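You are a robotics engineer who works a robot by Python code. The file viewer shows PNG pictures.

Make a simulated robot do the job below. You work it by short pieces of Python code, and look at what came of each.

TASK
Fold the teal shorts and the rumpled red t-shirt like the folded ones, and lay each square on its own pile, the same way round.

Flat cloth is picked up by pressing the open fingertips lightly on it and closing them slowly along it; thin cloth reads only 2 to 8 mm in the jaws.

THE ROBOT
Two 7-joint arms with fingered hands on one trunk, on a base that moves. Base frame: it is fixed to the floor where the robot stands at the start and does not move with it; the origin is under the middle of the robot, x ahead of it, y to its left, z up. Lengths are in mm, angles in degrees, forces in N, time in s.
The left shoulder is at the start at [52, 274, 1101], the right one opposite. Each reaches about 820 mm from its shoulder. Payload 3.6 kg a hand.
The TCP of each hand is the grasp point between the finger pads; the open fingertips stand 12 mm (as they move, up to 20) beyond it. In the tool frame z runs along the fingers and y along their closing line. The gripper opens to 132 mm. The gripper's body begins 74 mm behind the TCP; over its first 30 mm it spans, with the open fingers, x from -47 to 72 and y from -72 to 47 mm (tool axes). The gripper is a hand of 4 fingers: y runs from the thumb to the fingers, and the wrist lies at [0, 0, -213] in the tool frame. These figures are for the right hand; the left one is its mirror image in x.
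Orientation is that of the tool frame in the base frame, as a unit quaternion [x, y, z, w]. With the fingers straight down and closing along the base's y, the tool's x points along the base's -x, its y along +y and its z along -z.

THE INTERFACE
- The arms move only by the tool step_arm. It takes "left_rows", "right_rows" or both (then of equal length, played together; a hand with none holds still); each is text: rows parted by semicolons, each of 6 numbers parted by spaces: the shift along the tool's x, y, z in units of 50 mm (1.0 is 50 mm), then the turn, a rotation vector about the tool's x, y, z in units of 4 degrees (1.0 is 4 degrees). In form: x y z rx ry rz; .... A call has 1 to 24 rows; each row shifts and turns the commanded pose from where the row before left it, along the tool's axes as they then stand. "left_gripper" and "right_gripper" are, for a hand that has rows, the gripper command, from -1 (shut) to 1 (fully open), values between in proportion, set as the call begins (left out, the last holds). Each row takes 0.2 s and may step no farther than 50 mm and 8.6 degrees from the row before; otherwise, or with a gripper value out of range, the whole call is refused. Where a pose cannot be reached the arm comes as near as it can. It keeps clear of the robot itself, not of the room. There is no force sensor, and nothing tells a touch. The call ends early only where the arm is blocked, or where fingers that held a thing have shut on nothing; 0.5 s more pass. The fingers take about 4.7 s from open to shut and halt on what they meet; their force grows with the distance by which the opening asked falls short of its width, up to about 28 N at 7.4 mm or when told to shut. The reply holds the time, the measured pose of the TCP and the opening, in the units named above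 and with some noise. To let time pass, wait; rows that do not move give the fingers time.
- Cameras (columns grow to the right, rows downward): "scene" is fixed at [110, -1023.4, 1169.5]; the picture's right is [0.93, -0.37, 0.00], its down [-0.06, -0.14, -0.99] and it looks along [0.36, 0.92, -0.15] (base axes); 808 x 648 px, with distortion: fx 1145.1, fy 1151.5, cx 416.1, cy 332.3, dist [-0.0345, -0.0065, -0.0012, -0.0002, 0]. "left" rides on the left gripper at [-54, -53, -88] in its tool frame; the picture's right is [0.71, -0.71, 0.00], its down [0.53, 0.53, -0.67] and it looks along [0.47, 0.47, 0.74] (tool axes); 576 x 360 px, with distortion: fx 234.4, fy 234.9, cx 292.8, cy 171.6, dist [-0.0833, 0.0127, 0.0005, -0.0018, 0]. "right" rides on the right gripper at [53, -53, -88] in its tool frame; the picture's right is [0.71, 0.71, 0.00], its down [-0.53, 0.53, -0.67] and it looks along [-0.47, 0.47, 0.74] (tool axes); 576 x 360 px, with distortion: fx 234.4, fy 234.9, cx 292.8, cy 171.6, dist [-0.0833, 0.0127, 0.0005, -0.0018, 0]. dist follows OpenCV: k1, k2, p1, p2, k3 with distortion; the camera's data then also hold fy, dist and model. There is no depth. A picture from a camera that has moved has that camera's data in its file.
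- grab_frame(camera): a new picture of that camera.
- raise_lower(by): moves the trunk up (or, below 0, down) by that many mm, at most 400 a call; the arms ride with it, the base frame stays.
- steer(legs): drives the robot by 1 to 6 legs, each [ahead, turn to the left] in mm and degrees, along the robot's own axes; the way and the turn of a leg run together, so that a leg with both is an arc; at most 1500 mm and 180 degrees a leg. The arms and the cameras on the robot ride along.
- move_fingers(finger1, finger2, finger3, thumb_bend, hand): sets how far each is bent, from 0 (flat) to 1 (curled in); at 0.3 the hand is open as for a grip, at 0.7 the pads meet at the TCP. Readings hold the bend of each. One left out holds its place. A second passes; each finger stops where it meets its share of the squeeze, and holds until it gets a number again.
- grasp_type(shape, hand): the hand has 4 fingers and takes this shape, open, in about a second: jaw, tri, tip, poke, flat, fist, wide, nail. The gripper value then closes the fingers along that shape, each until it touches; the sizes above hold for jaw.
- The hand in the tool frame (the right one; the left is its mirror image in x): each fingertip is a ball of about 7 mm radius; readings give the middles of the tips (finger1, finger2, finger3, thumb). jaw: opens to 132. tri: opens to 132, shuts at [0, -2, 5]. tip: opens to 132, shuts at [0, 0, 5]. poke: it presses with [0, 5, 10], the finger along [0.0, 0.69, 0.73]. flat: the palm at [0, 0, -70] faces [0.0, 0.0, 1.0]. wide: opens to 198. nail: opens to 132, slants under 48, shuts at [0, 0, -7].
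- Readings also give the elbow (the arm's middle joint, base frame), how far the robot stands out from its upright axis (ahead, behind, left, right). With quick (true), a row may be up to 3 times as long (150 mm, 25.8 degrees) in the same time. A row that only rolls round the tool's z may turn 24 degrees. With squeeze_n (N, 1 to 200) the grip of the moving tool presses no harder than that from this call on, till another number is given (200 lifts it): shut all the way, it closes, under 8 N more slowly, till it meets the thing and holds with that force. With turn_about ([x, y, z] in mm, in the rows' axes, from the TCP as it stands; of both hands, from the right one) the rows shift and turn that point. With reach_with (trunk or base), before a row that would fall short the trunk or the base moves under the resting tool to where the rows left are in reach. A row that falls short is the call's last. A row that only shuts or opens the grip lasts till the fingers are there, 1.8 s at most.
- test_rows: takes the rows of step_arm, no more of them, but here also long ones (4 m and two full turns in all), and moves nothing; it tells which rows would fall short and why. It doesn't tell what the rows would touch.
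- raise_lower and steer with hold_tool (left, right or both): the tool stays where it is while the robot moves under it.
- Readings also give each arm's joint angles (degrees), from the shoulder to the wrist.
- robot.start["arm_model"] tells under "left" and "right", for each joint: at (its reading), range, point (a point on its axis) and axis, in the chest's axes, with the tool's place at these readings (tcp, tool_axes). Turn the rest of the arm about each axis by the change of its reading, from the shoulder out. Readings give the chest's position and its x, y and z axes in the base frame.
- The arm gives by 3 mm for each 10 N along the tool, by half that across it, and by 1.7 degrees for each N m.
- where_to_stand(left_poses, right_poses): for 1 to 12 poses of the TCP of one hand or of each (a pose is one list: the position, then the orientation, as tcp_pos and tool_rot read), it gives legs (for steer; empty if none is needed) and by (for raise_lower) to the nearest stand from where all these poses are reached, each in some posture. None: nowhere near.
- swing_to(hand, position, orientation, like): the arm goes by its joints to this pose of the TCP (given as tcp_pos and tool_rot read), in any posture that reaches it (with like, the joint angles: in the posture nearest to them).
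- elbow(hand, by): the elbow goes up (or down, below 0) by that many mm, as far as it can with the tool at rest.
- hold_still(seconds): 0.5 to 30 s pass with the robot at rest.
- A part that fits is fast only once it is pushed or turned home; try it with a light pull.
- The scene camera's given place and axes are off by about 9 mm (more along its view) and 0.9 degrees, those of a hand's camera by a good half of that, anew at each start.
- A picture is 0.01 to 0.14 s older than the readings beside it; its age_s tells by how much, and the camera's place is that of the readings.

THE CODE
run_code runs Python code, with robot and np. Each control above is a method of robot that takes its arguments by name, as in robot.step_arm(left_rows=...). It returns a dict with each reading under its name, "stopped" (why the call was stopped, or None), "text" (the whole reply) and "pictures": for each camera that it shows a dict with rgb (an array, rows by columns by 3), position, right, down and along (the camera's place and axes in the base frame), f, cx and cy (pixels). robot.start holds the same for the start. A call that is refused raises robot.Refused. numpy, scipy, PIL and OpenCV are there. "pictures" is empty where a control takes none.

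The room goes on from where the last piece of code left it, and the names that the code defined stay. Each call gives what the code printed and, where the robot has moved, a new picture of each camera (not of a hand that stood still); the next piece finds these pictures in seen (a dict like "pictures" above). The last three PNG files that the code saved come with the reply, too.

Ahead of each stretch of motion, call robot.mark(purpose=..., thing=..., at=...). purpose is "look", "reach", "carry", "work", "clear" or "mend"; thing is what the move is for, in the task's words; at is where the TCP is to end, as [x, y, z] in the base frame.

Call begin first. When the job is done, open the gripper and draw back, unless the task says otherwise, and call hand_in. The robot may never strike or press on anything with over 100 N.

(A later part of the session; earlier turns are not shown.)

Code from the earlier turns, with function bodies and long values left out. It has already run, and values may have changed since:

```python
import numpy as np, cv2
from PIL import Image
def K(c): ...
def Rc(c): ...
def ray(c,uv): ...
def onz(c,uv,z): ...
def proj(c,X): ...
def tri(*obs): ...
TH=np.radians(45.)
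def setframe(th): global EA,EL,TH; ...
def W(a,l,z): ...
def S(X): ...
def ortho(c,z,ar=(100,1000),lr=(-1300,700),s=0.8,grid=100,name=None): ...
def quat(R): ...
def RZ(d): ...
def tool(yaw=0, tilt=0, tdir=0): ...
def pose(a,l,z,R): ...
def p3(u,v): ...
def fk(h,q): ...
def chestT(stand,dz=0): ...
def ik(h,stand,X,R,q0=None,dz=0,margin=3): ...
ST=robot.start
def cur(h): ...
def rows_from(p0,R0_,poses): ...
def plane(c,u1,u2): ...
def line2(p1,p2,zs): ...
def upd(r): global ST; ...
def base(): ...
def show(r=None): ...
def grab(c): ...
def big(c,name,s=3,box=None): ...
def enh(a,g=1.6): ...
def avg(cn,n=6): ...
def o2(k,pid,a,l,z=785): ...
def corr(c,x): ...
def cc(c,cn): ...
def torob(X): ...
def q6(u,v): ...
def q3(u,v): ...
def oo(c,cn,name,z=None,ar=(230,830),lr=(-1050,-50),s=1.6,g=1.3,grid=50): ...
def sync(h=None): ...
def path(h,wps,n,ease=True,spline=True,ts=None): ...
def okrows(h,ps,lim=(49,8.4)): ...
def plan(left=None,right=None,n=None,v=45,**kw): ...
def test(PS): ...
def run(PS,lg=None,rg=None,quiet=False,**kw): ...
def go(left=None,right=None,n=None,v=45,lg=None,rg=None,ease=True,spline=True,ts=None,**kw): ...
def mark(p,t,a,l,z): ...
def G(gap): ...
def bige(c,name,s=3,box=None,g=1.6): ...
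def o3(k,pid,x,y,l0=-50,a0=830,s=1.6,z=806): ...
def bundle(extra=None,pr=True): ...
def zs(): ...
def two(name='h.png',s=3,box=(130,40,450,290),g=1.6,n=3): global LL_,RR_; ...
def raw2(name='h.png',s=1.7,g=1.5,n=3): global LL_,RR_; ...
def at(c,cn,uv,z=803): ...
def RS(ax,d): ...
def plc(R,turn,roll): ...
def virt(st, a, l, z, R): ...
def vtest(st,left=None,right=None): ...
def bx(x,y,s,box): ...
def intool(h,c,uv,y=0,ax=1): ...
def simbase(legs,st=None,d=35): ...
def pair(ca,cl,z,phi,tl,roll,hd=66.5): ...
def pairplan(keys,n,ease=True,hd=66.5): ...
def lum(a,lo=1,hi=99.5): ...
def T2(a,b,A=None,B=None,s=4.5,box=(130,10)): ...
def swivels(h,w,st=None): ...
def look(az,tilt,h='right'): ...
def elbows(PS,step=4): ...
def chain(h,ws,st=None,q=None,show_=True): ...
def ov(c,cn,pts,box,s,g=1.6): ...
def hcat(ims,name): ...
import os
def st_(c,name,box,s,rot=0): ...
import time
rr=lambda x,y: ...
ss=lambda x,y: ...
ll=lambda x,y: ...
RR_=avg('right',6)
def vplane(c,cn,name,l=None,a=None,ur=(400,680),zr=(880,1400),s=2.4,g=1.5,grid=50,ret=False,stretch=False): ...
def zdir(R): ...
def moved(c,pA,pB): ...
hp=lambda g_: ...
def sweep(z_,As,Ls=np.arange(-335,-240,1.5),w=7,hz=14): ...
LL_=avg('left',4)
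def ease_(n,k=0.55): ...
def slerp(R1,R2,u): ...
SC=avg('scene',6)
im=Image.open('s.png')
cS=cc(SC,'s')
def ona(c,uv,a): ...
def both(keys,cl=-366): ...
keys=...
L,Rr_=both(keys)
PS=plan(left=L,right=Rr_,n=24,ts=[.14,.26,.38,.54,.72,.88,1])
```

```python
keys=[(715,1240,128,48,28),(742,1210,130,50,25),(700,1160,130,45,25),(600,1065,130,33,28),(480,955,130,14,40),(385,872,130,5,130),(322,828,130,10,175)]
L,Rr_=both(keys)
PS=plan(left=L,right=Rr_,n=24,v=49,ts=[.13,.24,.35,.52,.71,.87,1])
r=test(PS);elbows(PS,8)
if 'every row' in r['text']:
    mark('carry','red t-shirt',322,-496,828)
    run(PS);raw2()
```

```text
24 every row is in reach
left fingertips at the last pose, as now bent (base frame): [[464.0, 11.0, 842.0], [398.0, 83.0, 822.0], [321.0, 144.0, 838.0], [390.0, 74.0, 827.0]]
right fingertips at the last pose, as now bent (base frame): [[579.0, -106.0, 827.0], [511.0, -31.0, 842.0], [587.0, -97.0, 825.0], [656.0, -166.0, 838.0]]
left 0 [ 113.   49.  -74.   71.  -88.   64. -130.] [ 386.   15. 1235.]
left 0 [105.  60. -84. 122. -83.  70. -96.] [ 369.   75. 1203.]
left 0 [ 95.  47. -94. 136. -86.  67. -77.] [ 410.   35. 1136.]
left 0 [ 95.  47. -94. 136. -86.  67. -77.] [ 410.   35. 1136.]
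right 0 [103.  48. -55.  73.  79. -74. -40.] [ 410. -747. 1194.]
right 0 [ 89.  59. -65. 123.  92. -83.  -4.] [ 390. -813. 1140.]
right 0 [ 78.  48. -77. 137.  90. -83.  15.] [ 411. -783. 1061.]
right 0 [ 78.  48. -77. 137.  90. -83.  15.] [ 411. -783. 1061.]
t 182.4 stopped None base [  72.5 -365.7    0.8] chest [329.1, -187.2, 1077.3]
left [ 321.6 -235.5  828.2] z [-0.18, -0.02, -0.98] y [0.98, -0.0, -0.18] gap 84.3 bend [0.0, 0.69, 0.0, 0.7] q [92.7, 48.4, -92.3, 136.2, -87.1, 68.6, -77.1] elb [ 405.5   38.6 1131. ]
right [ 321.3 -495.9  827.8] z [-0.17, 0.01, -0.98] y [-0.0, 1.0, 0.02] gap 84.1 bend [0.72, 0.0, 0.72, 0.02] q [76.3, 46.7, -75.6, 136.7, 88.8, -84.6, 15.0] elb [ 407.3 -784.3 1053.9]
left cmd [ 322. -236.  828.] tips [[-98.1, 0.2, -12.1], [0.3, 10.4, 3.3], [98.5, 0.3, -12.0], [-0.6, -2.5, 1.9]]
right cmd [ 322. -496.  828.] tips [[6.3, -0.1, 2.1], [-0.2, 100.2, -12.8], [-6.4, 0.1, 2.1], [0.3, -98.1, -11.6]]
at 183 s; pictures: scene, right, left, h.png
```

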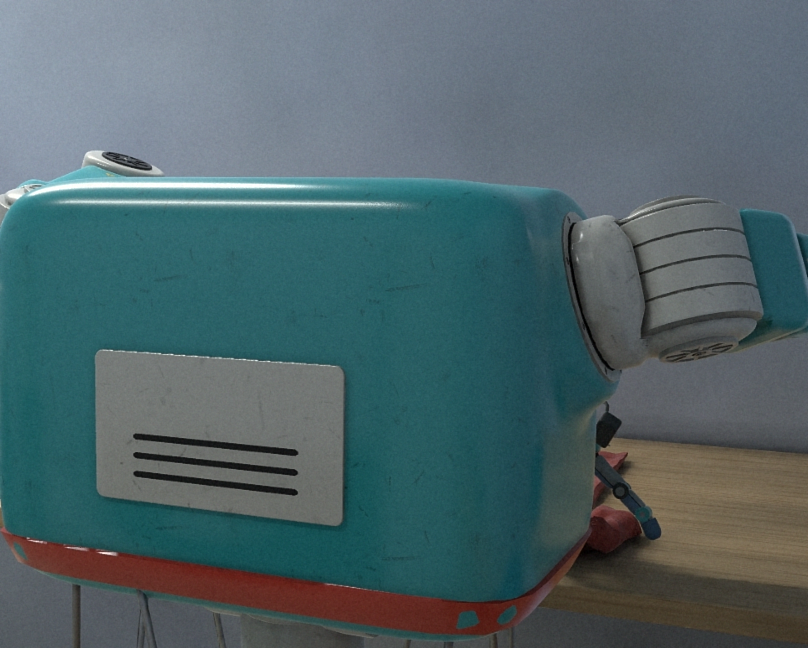

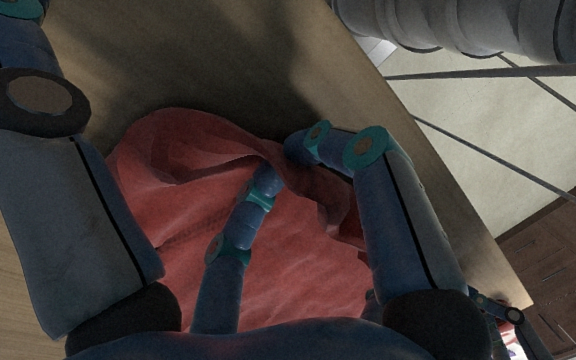

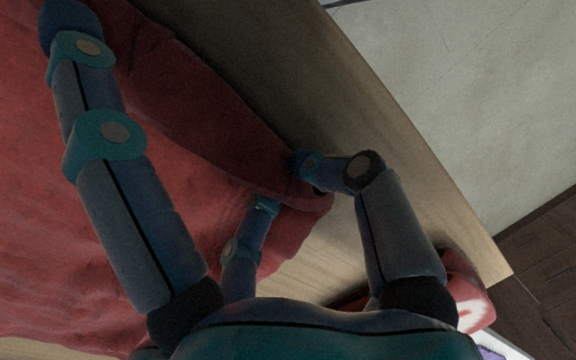

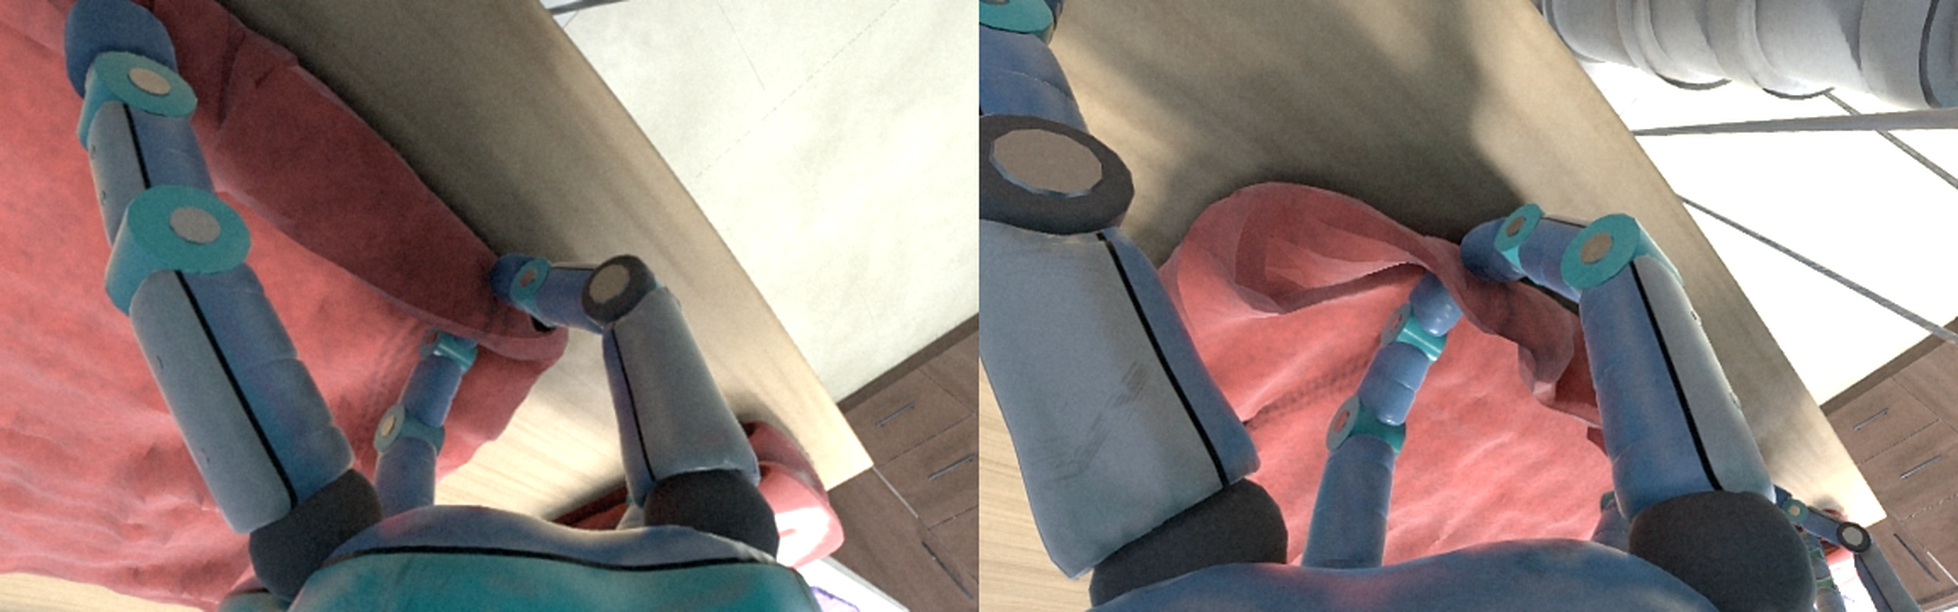

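```python
PS=plan(left=[(298,-236,824,tool(-90,14,180)),(292,-230,860,tool(-92,14,180)),(350,-200,980,tool(-115,10,180)),(385,-190,1030,tool(-135,8,170))],
        right=[(298,-496,824,tool(0,14,180)),(292,-502,860,tool(0,14,180)),(350,-550,980,tool(10,8,180)),(400,-590,1050,tool(18,0,180))],n=14,ts=[.24,.4,.75,1])
r=test(PS);elbows(PS,4)
```

```text
14 every row is in reach
left fingertips at the last pose, as now bent (base frame): [[406.0, 57.0, 1050.0], [411.0, 154.0, 1026.0], [398.0, 252.0, 1034.0], [397.0, 153.0, 1029.0]]
right fingertips at the last pose, as now bent (base frame): [[702.0, -113.0, 1048.0], [614.0, -66.0, 1063.0], [707.0, -102.0, 1048.0], [794.0, -149.0, 1062.0]]
left 0 [ 92.  46. -92. 137. -84.  69. -75.] [ 413.   32. 1120.]
left 0 [100.  57. -79. 138. -66.  78. -97.] [ 380.   71. 1181.]
left 0 [ 104.   63.  -68.  126.  -57.   93. -131.] [ 358.   89. 1205.]
left 0 [ 104.   62.  -66.  122.  -56.   96. -140.] [ 358.   87. 1207.]
right 0 [ 75.  46. -76. 138.  91. -84.  17.] [ 411. -779. 1043.]
right 0 [ 85.  56. -62. 141. 110. -90.   8.] [ 396. -810. 1116.]
right 0 [  91.   68.  -50.  131.  119. -102.  -17.] [ 353. -851. 1166.]
right 0 [  91.   71.  -48.  127.  119. -105.  -25.] [ 343. -859. 1173.]
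at 183 s; pictures: scene
```

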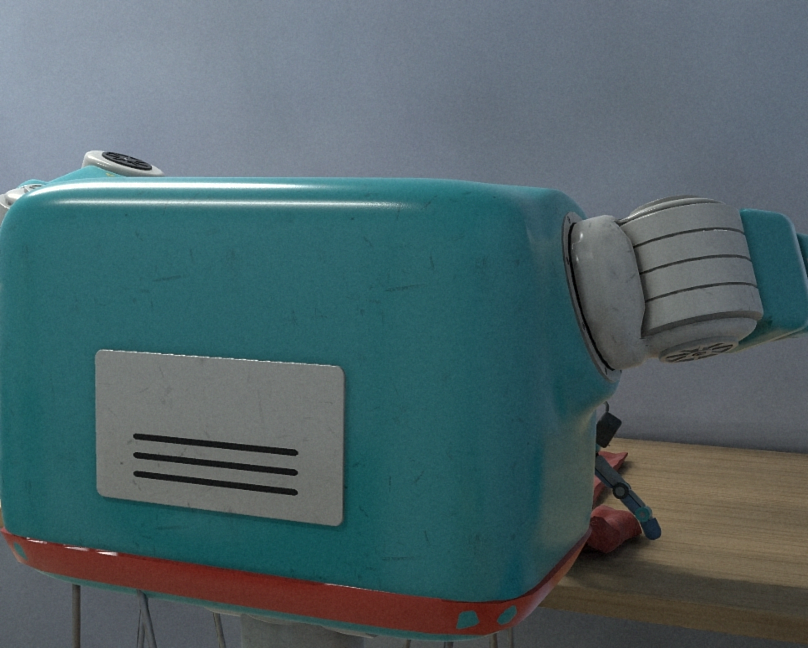

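```python
mark('clear','red t-shirt',400,-590,1050)
upd(robot.move_fingers(finger1=0.45,finger3=0.64,hand='right'))
upd(robot.move_fingers(thumb_bend=0.45,finger2=0.64,hand='left'))
run(PS);raw2(n=5)
oo(RR_,'r','r.png',ar=(240,800),lr=(-660,-80),s=1.7);oo(LL_,'l','l.png',ar=(240,800),lr=(-660,-80),s=1.7)
hcat([Image.open('l.png'),Image.open('r.png')],'o.png');os.remove('l.png');os.remove('r.png')
```

```text
t 188.3 stopped None base [  72.4 -365.8    0.8] chest [329.2, -186.8, 1073.6]
left [ 385.  -189.5 1029.9] z [-0.14, 0.02, -0.99] y [0.7, -0.71, -0.12] gap 95.8 bend [0.0, 0.64, 0.0, 0.45] q [105.9, 63.8, -68.9, 122.5, -55.6, 95.3, -141.7] elb [ 351.6   87.1 1214.8]
right [ 400.6 -590.3 1050. ] z [-0.0, 0.0, -1.0] y [-0.31, 0.95, 0.0] gap 95.3 bend [0.45, 0.0, 0.64, 0.02] q [94.0, 71.4, -50.8, 126.2, 119.3, -103.6, -25.8] elb [ 336.9 -861.3 1181.9]
left cmd [ 385. -190. 1030.] tips [[-98.1, 0.2, -12.1], [-0.5, 17.1, 5.2], [98.5, 0.3, -12.0], [-0.5, -48.1, 4.9]]
right cmd [ 400. -590. 1050.] tips [[48.1, -0.4, 4.4], [-0.2, 100.2, -12.8], [-17.2, -0.5, 5.0], [0.3, -98.1, -11.6]]
at 188 s; pictures: scene, right, left, h.png, o.png
```

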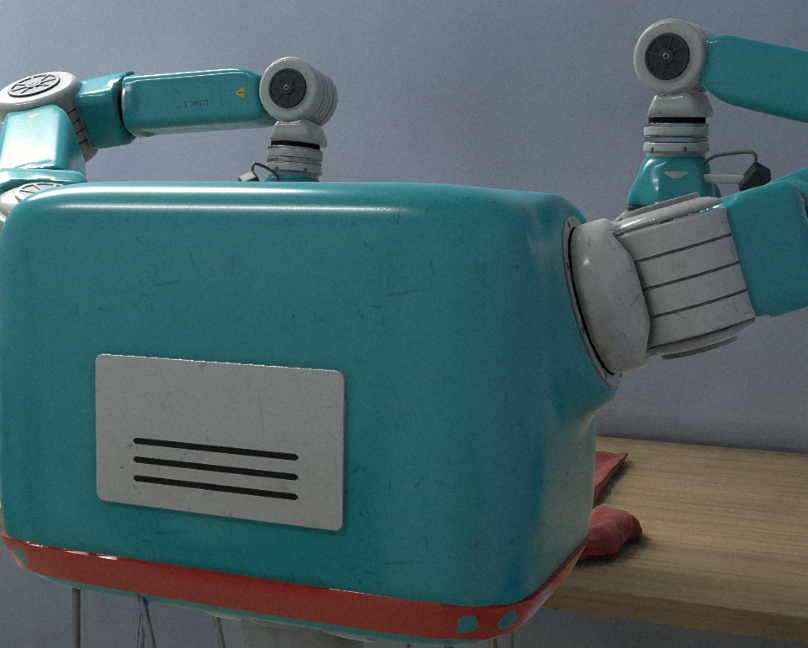

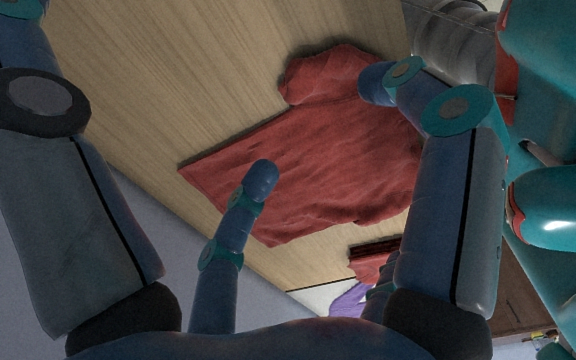

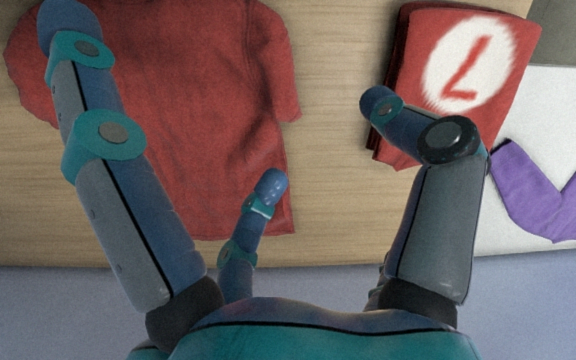

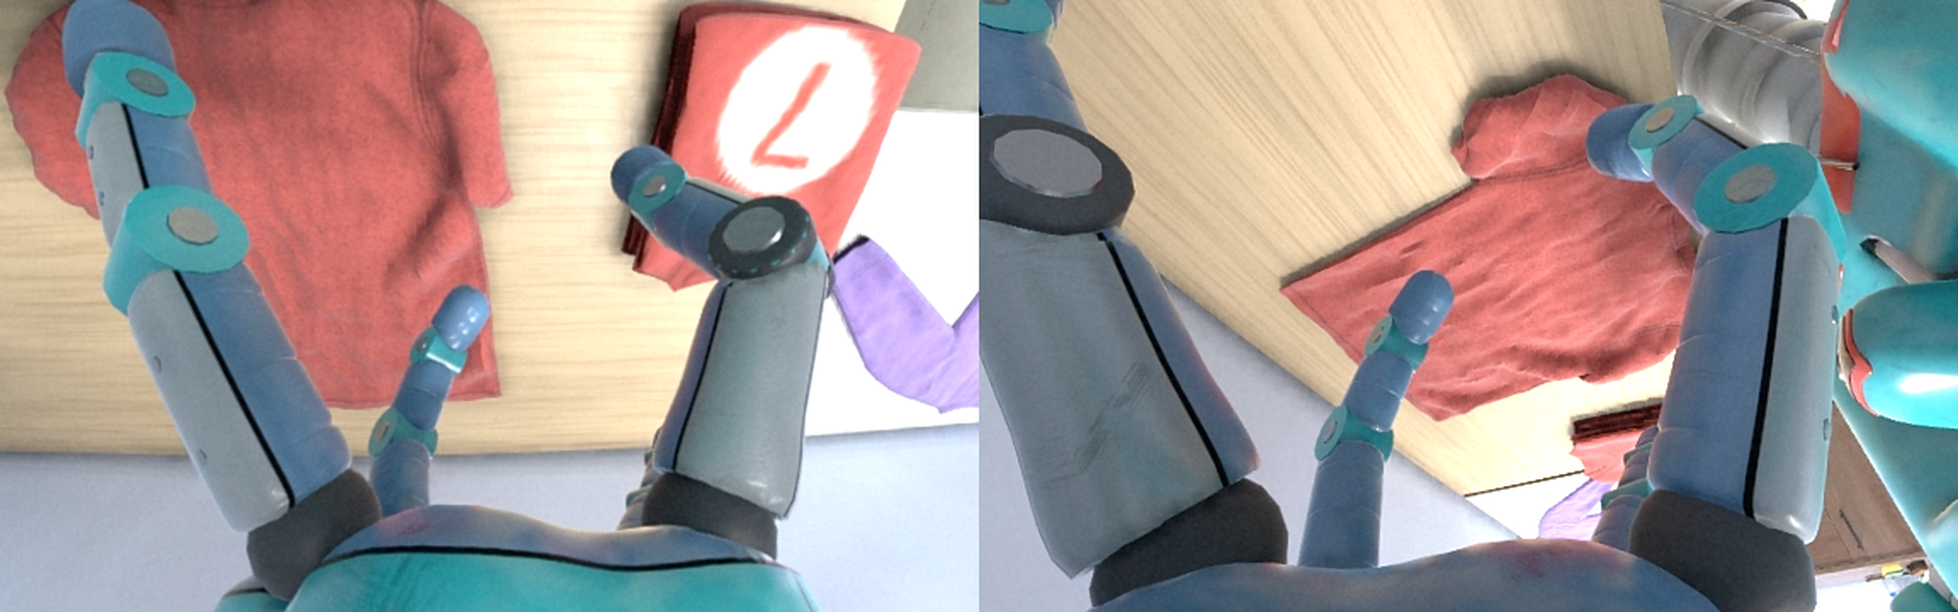

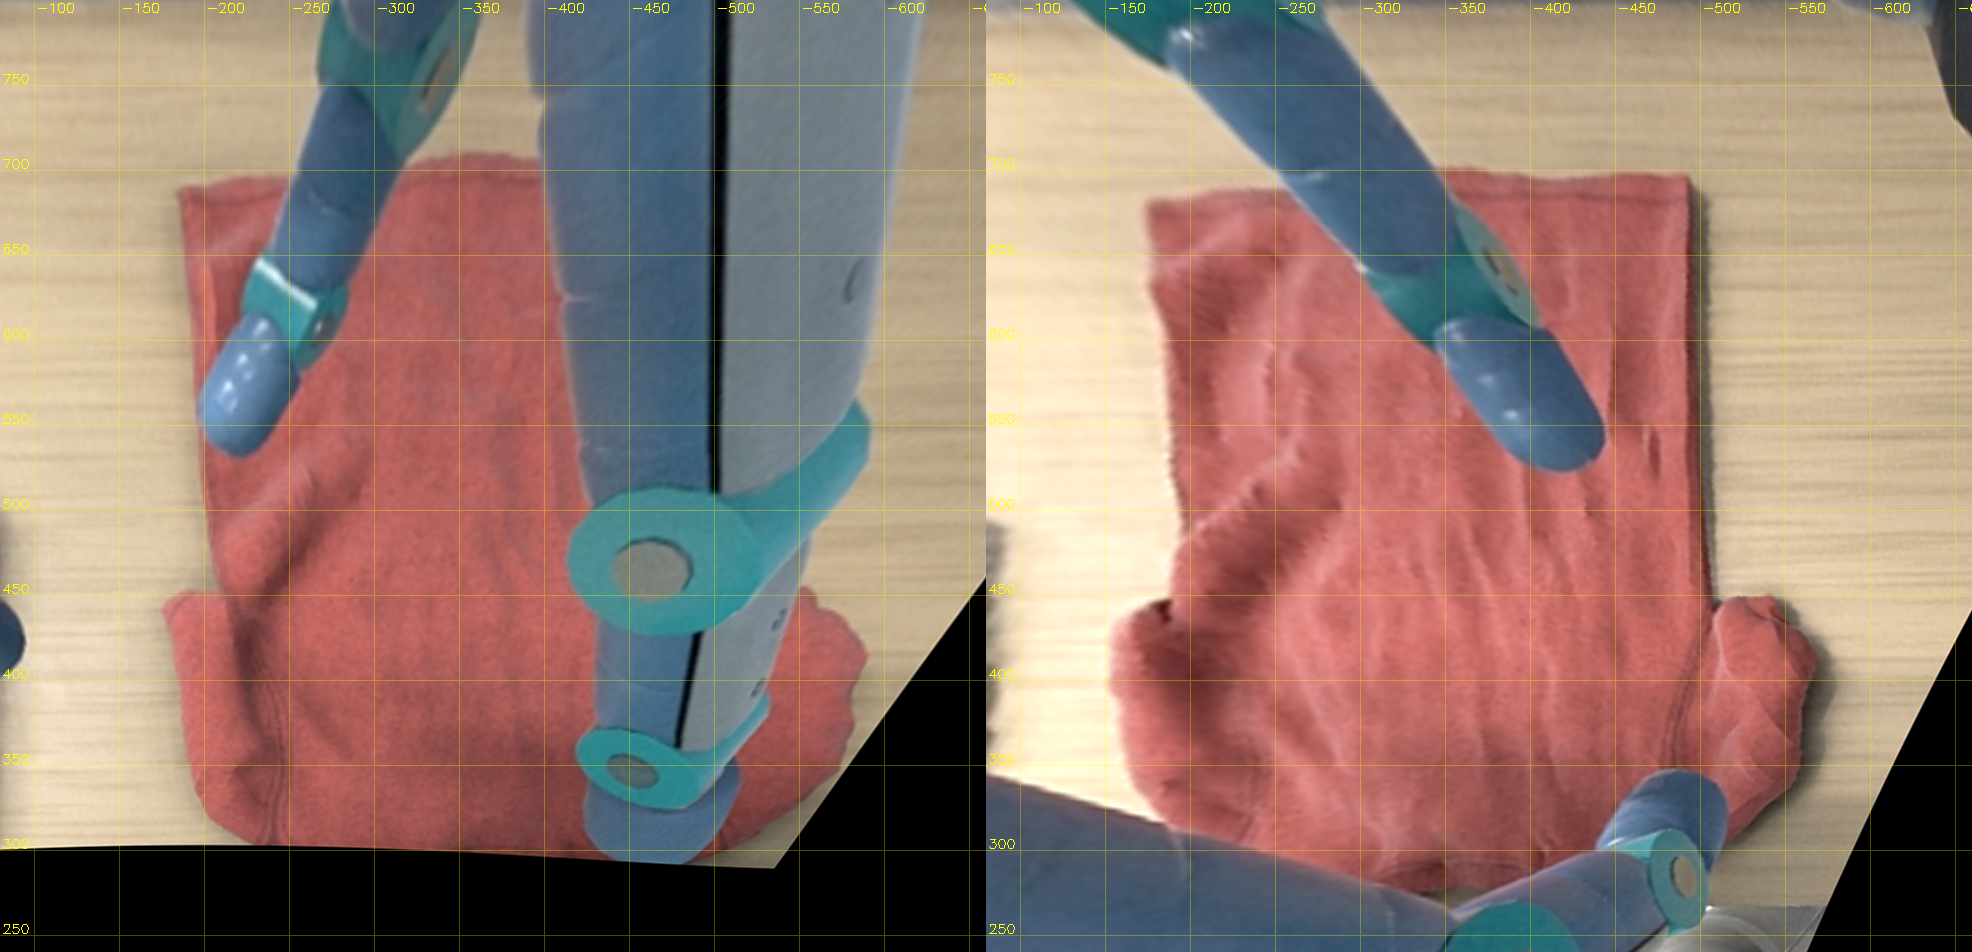

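```python
LL_=avg('left',12);RR_=avg('right',12);V1=dict(L=LL_,R=RR_)
bige(LL_,'l.png',6,(170,0,350,170),1.7);bige(RR_,'r.png',6,(250,20,450,250),1.9)
SC=avg('scene',6);bige(SC,'s.png',8,(560,430,670,580),2.0)
print(S(cc(LL_,'l')['position']),S(cc(RR_,'r')['position']))
```

```text
[ 323.3 -194.2 1128.3] [ 370.7 -651.9 1131.6]
at 188 s; pictures: l.png, r.png, s.png
```

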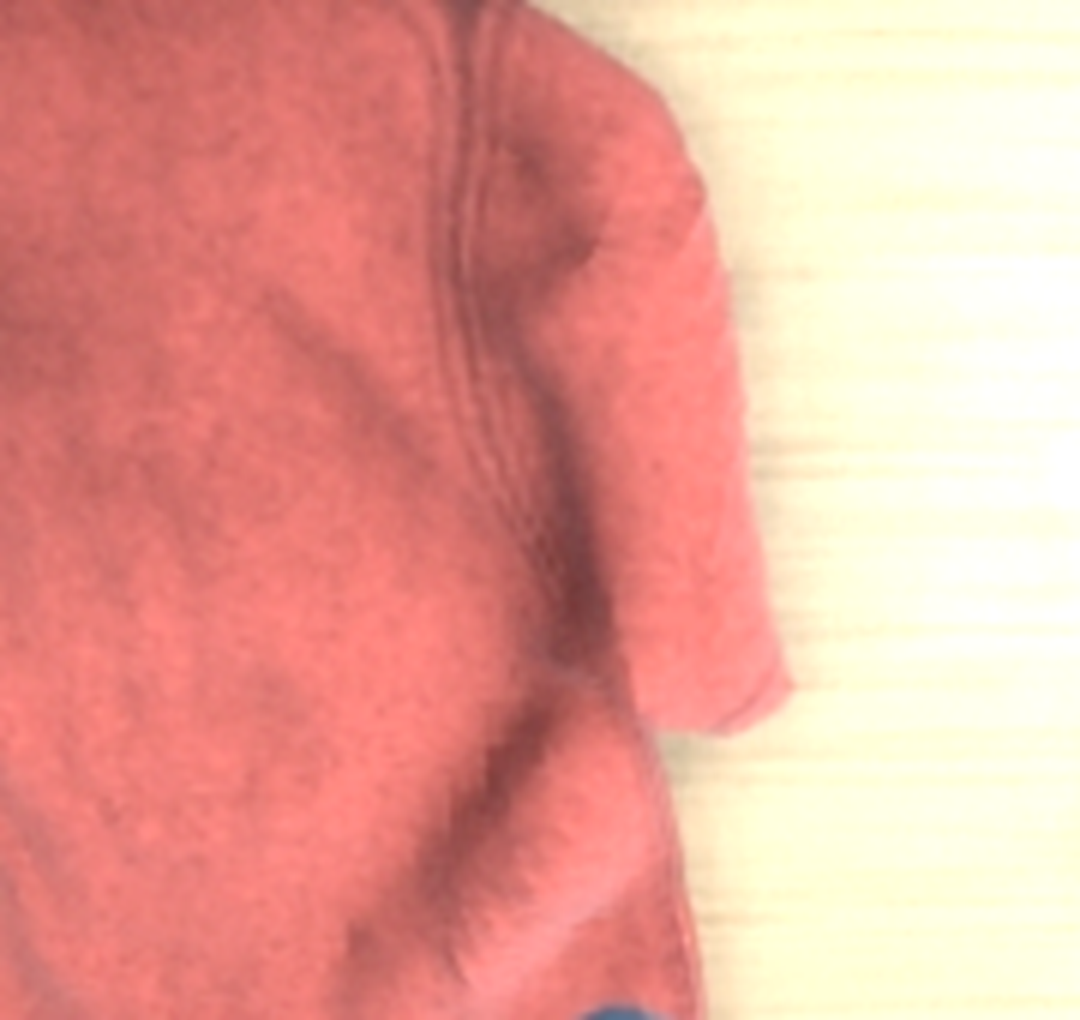

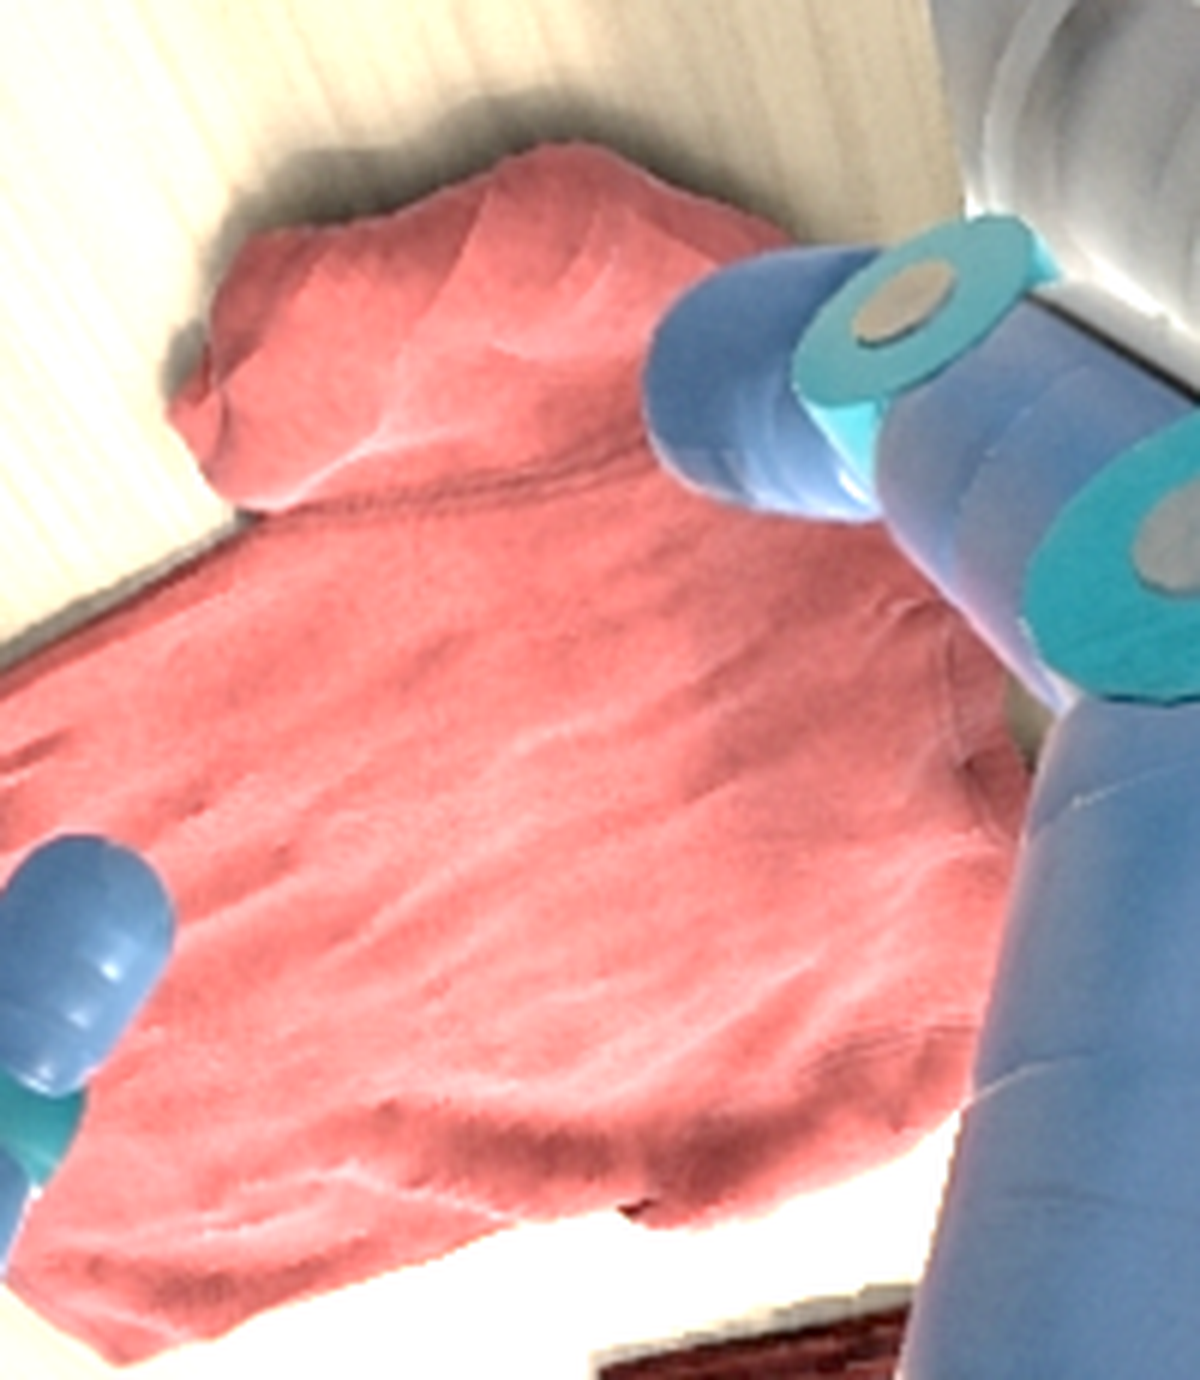

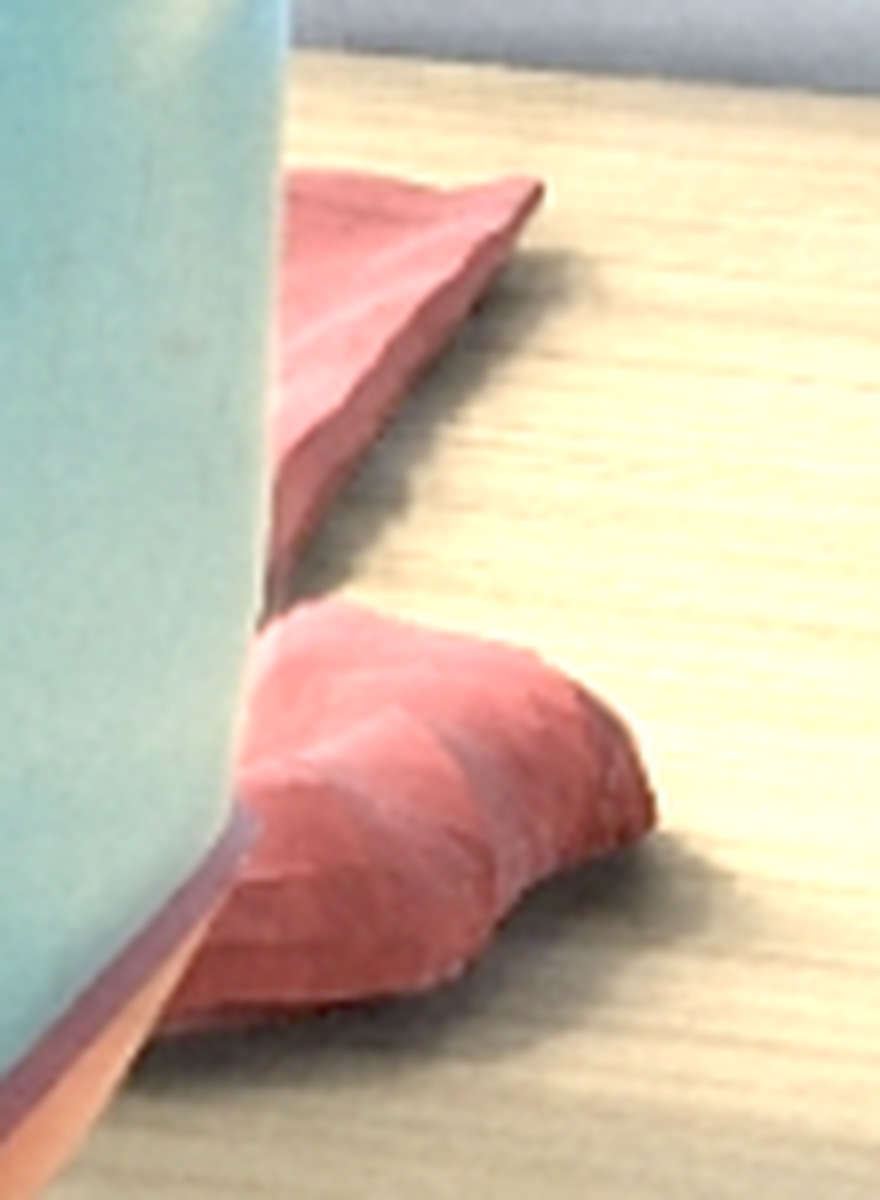

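```python
Rv=tool(3,0,0)
PS=plan(right=[(398,-556,900,Rv),(398,-553,845,Rv)],n=8)
r=test(PS)
chain('right',[(398,-552,812,Rv),(394,-443,895,Rv),(392,-355,835,tool(3,8,-90))])
mark('reach','red t-shirt',398,-552,812)
upd(robot.move_fingers(finger1=0.0,finger3=0.0,finger2=0.56,thumb_bend=0.54,hand='right'))
run(PS);raw2()
```

```text
8 every row is in reach
right fingertips at the last pose, as now bent (base frame): [[646.0, -121.0, 840.0], [600.0, -20.0, 858.0], [687.0, -71.0, 840.0], [752.0, -146.0, 857.0]]
   r [ 398 -552  812] err 0 [ 70.  58. -72. 134.  78. -87.  -2.] elb [ 373. -839. 1048.] wr [ 398. -552. 1025.]
   r [ 394 -443  895] err 0 [ 85.  39. -66. 125.  92. -94.  11.] elb [ 434. -729. 1085.] wr [ 394. -443. 1108.]
   r [ 392 -355  835] err 0 [ 88.  17. -76. 105.  86. -96.  13.] elb [ 443. -610. 1059.] wr [ 392. -325. 1046.]
t 191.6 stopped None base [  72.5 -365.7    0.8] chest [329.3, -186.9, 1073.7]
left [ 385.2 -189.5 1030.7] z [-0.14, 0.02, -0.99] y [0.7, -0.71, -0.12] gap 95.8 bend [0.0, 0.64, 0.0, 0.45] q [105.9, 63.8, -68.8, 122.4, -55.5, 95.3, -141.7] elb [ 351.6   87.1 1214.8]
right [ 397.6 -552.7  844.8] z [-0.0, 0.0, -1.0] y [-0.06, 1.0, 0.0] gap 91.6 bend [0.0, 0.56, 0.0, 0.55] q [75.2, 59.6, -70.5, 134.8, 85.2, -87.1, -1.9] elb [ 374.  -840.9 1076. ]
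right cmd [ 398. -553.  845.] tips [[100.2, -0.4, -12.8], [0.0, 29.5, 5.0], [-98.2, 0.6, -10.8], [-0.1, -32.5, 5.8]]
at 192 s; pictures: scene, right, h.png
```

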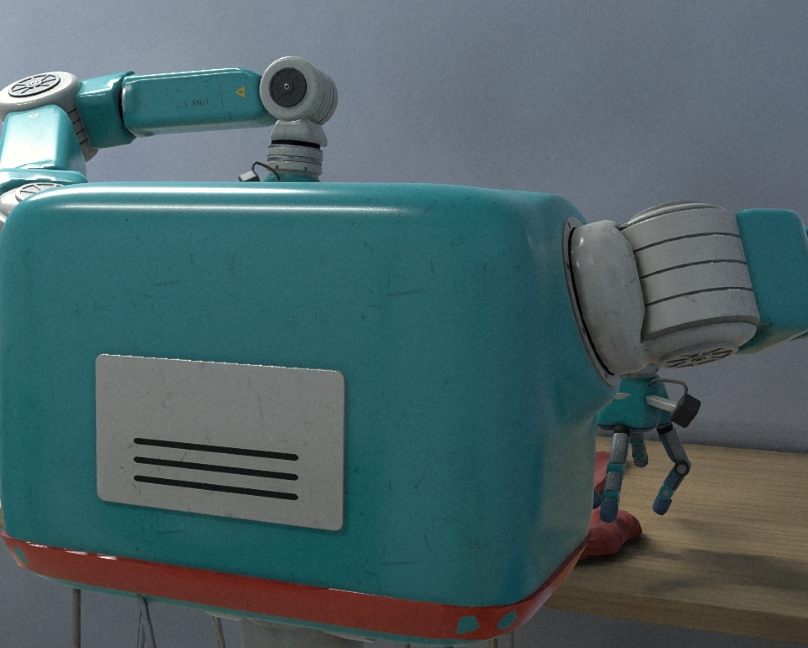

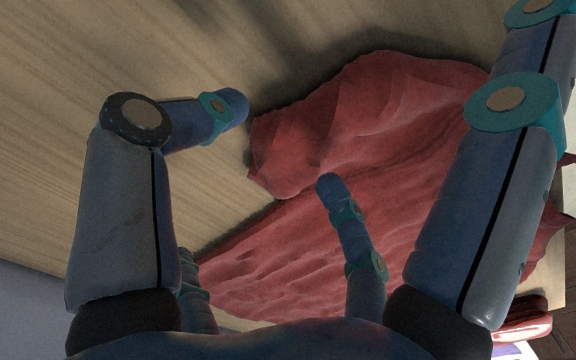

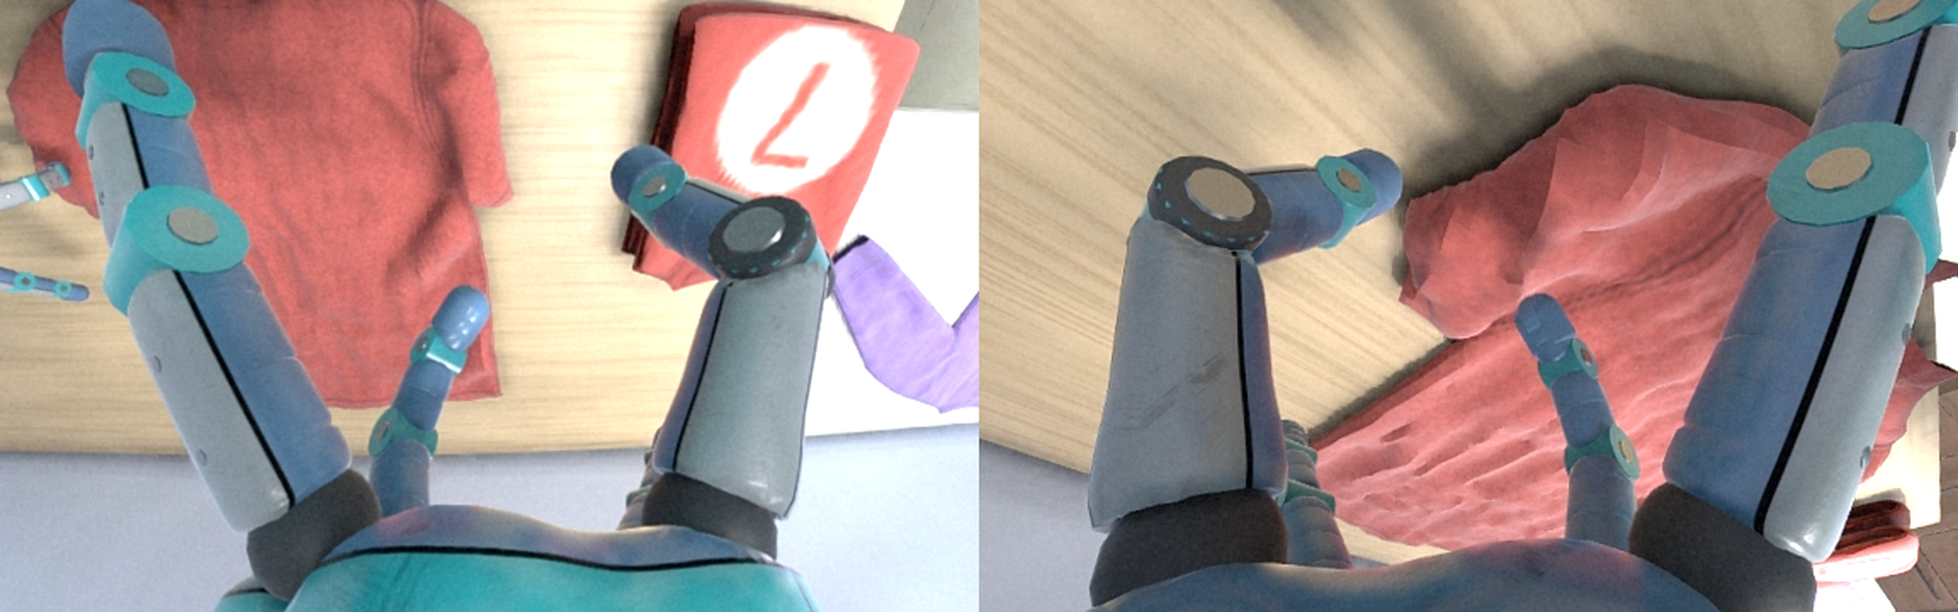

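```python
print([at(RR_,'r',uv,808).round() for uv in ((252,118),(300,100),(350,62),(378,50),(250,172),(280,197))])
go(right=[(397,-550,812,Rv)],n=4)
r=upd(robot.move_fingers(finger2=0.63,thumb_bend=0.63,hand='right'))
r=upd(robot.move_fingers(finger2=0.79,thumb_bend=0.79,hand='right'));print(r['right_bend'],r['right_fingertips'])
raw2()
```

```text
[array([ 414., -571.,  808.]), array([ 387., -561.,  808.]), array([ 355., -560.,  808.]), array([ 342., -556.,  808.]), array([ 446., -544.,  808.]), array([ 448., -512.,  808.])]
t 192.7 stopped None base [  72.5 -365.7    0.8] chest [328.6, -187.0, 1073.7]
left [ 384.7 -189.1 1031.1] z [-0.14, 0.02, -0.99] y [0.7, -0.71, -0.11] gap 95.8 bend [0.0, 0.64, 0.0, 0.45] q [105.9, 63.8, -68.8, 122.5, -55.5, 95.3, -141.7] elb [ 351.7   87.  1215.9]
right [ 396.7 -548.8  814.4] z [0.0, 0.01, -1.0] y [-0.06, 1.0, 0.01] gap 91.6 bend [0.0, 0.57, 0.0, 0.55] q [71.9, 57.6, -73.3, 133.8, 79.4, -85.3, -1.7] elb [ 375.5 -837.9 1056.1]
right cmd [ 397. -550.  812.] tips [[100.2, -0.4, -12.8], [0.5, 27.9, 4.0], [-98.2, 0.6, -10.8], [-0.1, -32.5, 5.8]]
[0.0, 0.7, 0.0, 0.7] [[100.2, -0.4, -12.8], [0.0, 9.5, 2.0], [-98.2, 0.6, -10.8], [0.5, -1.3, 4.6]]
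at 195 s; pictures: scene, right, h.png
```

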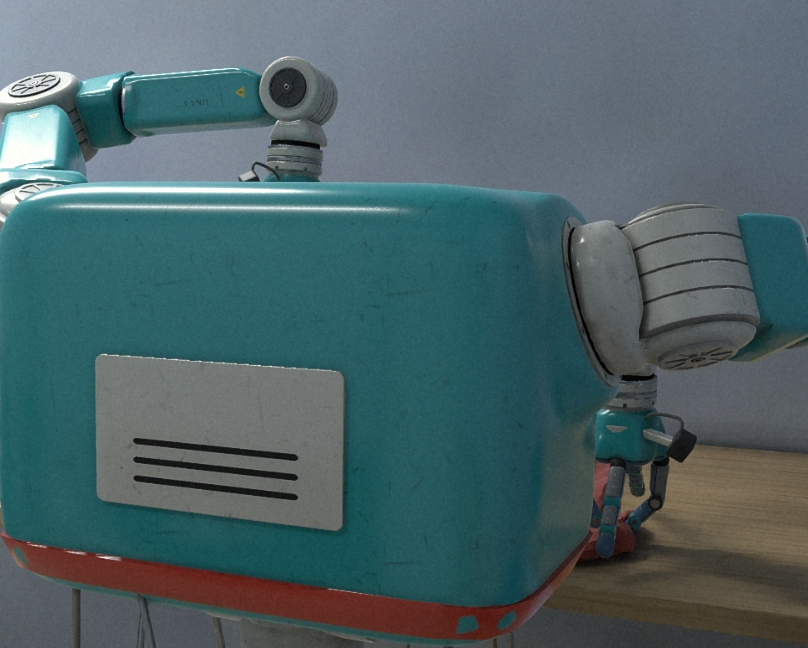

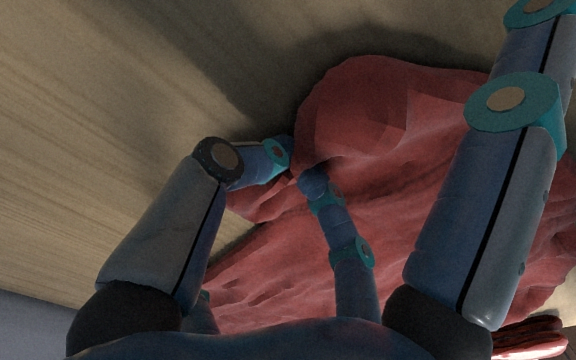

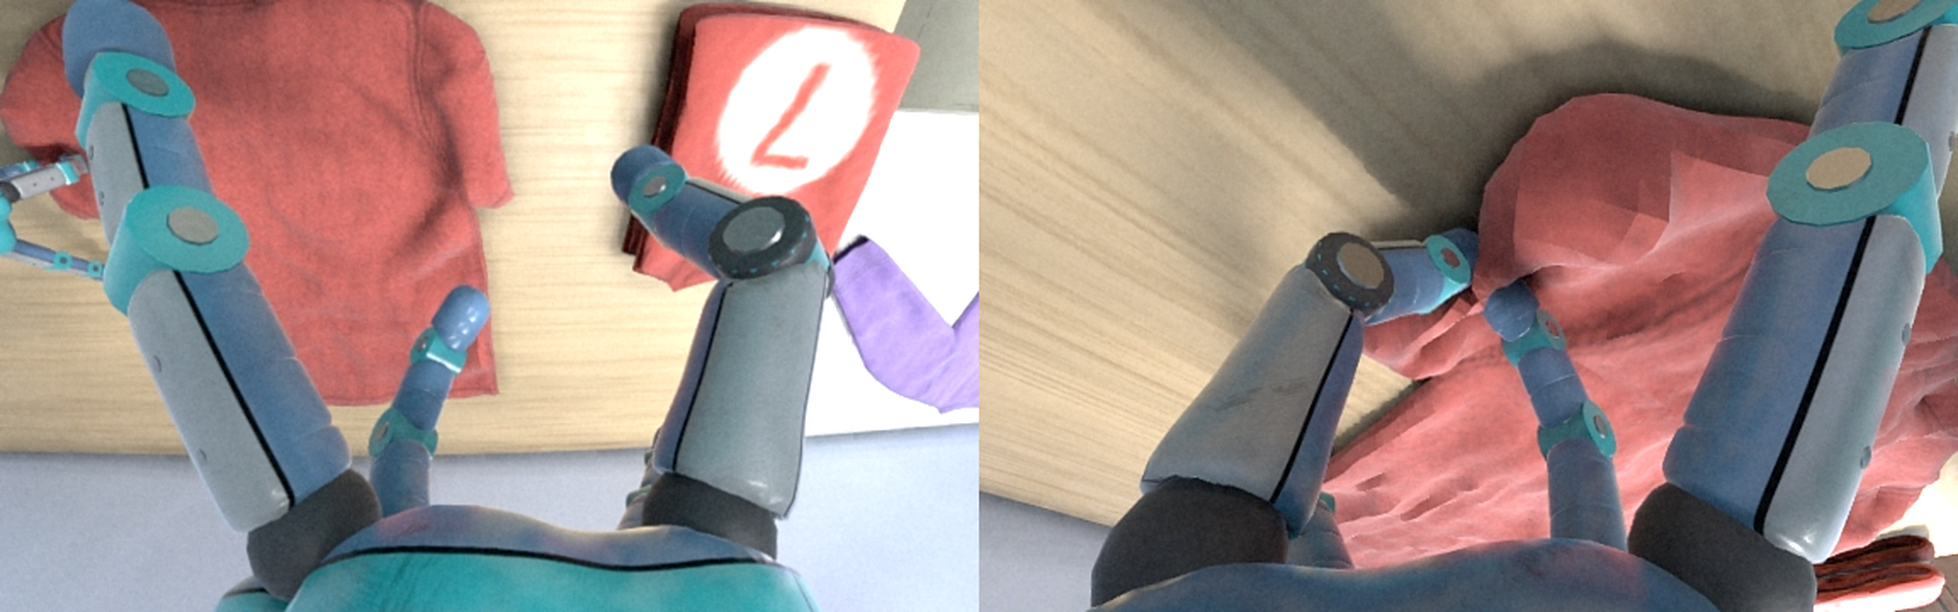

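```python
mark('work','red t-shirt',390,-365,845)
go(right=[(397,-540,845,Rv),(395,-505,885,Rv),(392,-445,903,Rv),(390,-395,885,tool(3,3,-90)),(389,-368,850,tool(3,6,-90))],n=13)
raw2()
oo(LL_,'l','l.png',z=810,ar=(240,800),lr=(-660,-80),s=1.7)
```

```text
t 198.0 stopped None base [  72.5 -365.7    0.8] chest [329.2, -186.7, 1073.8]
left [ 385.  -189.6 1030.4] z [-0.14, 0.02, -0.99] y [0.7, -0.7, -0.12] gap 95.8 bend [0.0, 0.64, 0.0, 0.45] q [105.9, 63.8, -68.8, 122.5, -55.5, 95.3, -141.6] elb [ 351.4   87.  1215. ]
right [ 388.5 -367.7  849.4] z [0.0, -0.11, -0.99] y [-0.06, 0.99, -0.11] gap 86.1 bend [0.0, 0.69, 0.0, 0.7] q [89.9, 20.5, -75.8, 109.2, 88.1, -93.6, 13.6] elb [ 442.8 -629.8 1075.1]
right cmd [ 389. -368.  850.] tips [[100.2, -0.4, -12.8], [0.1, 11.9, 3.2], [-98.2, 0.6, -10.8], [0.5, -1.3, 4.6]]
at 198 s; pictures: scene, right, h.png, l.png
```

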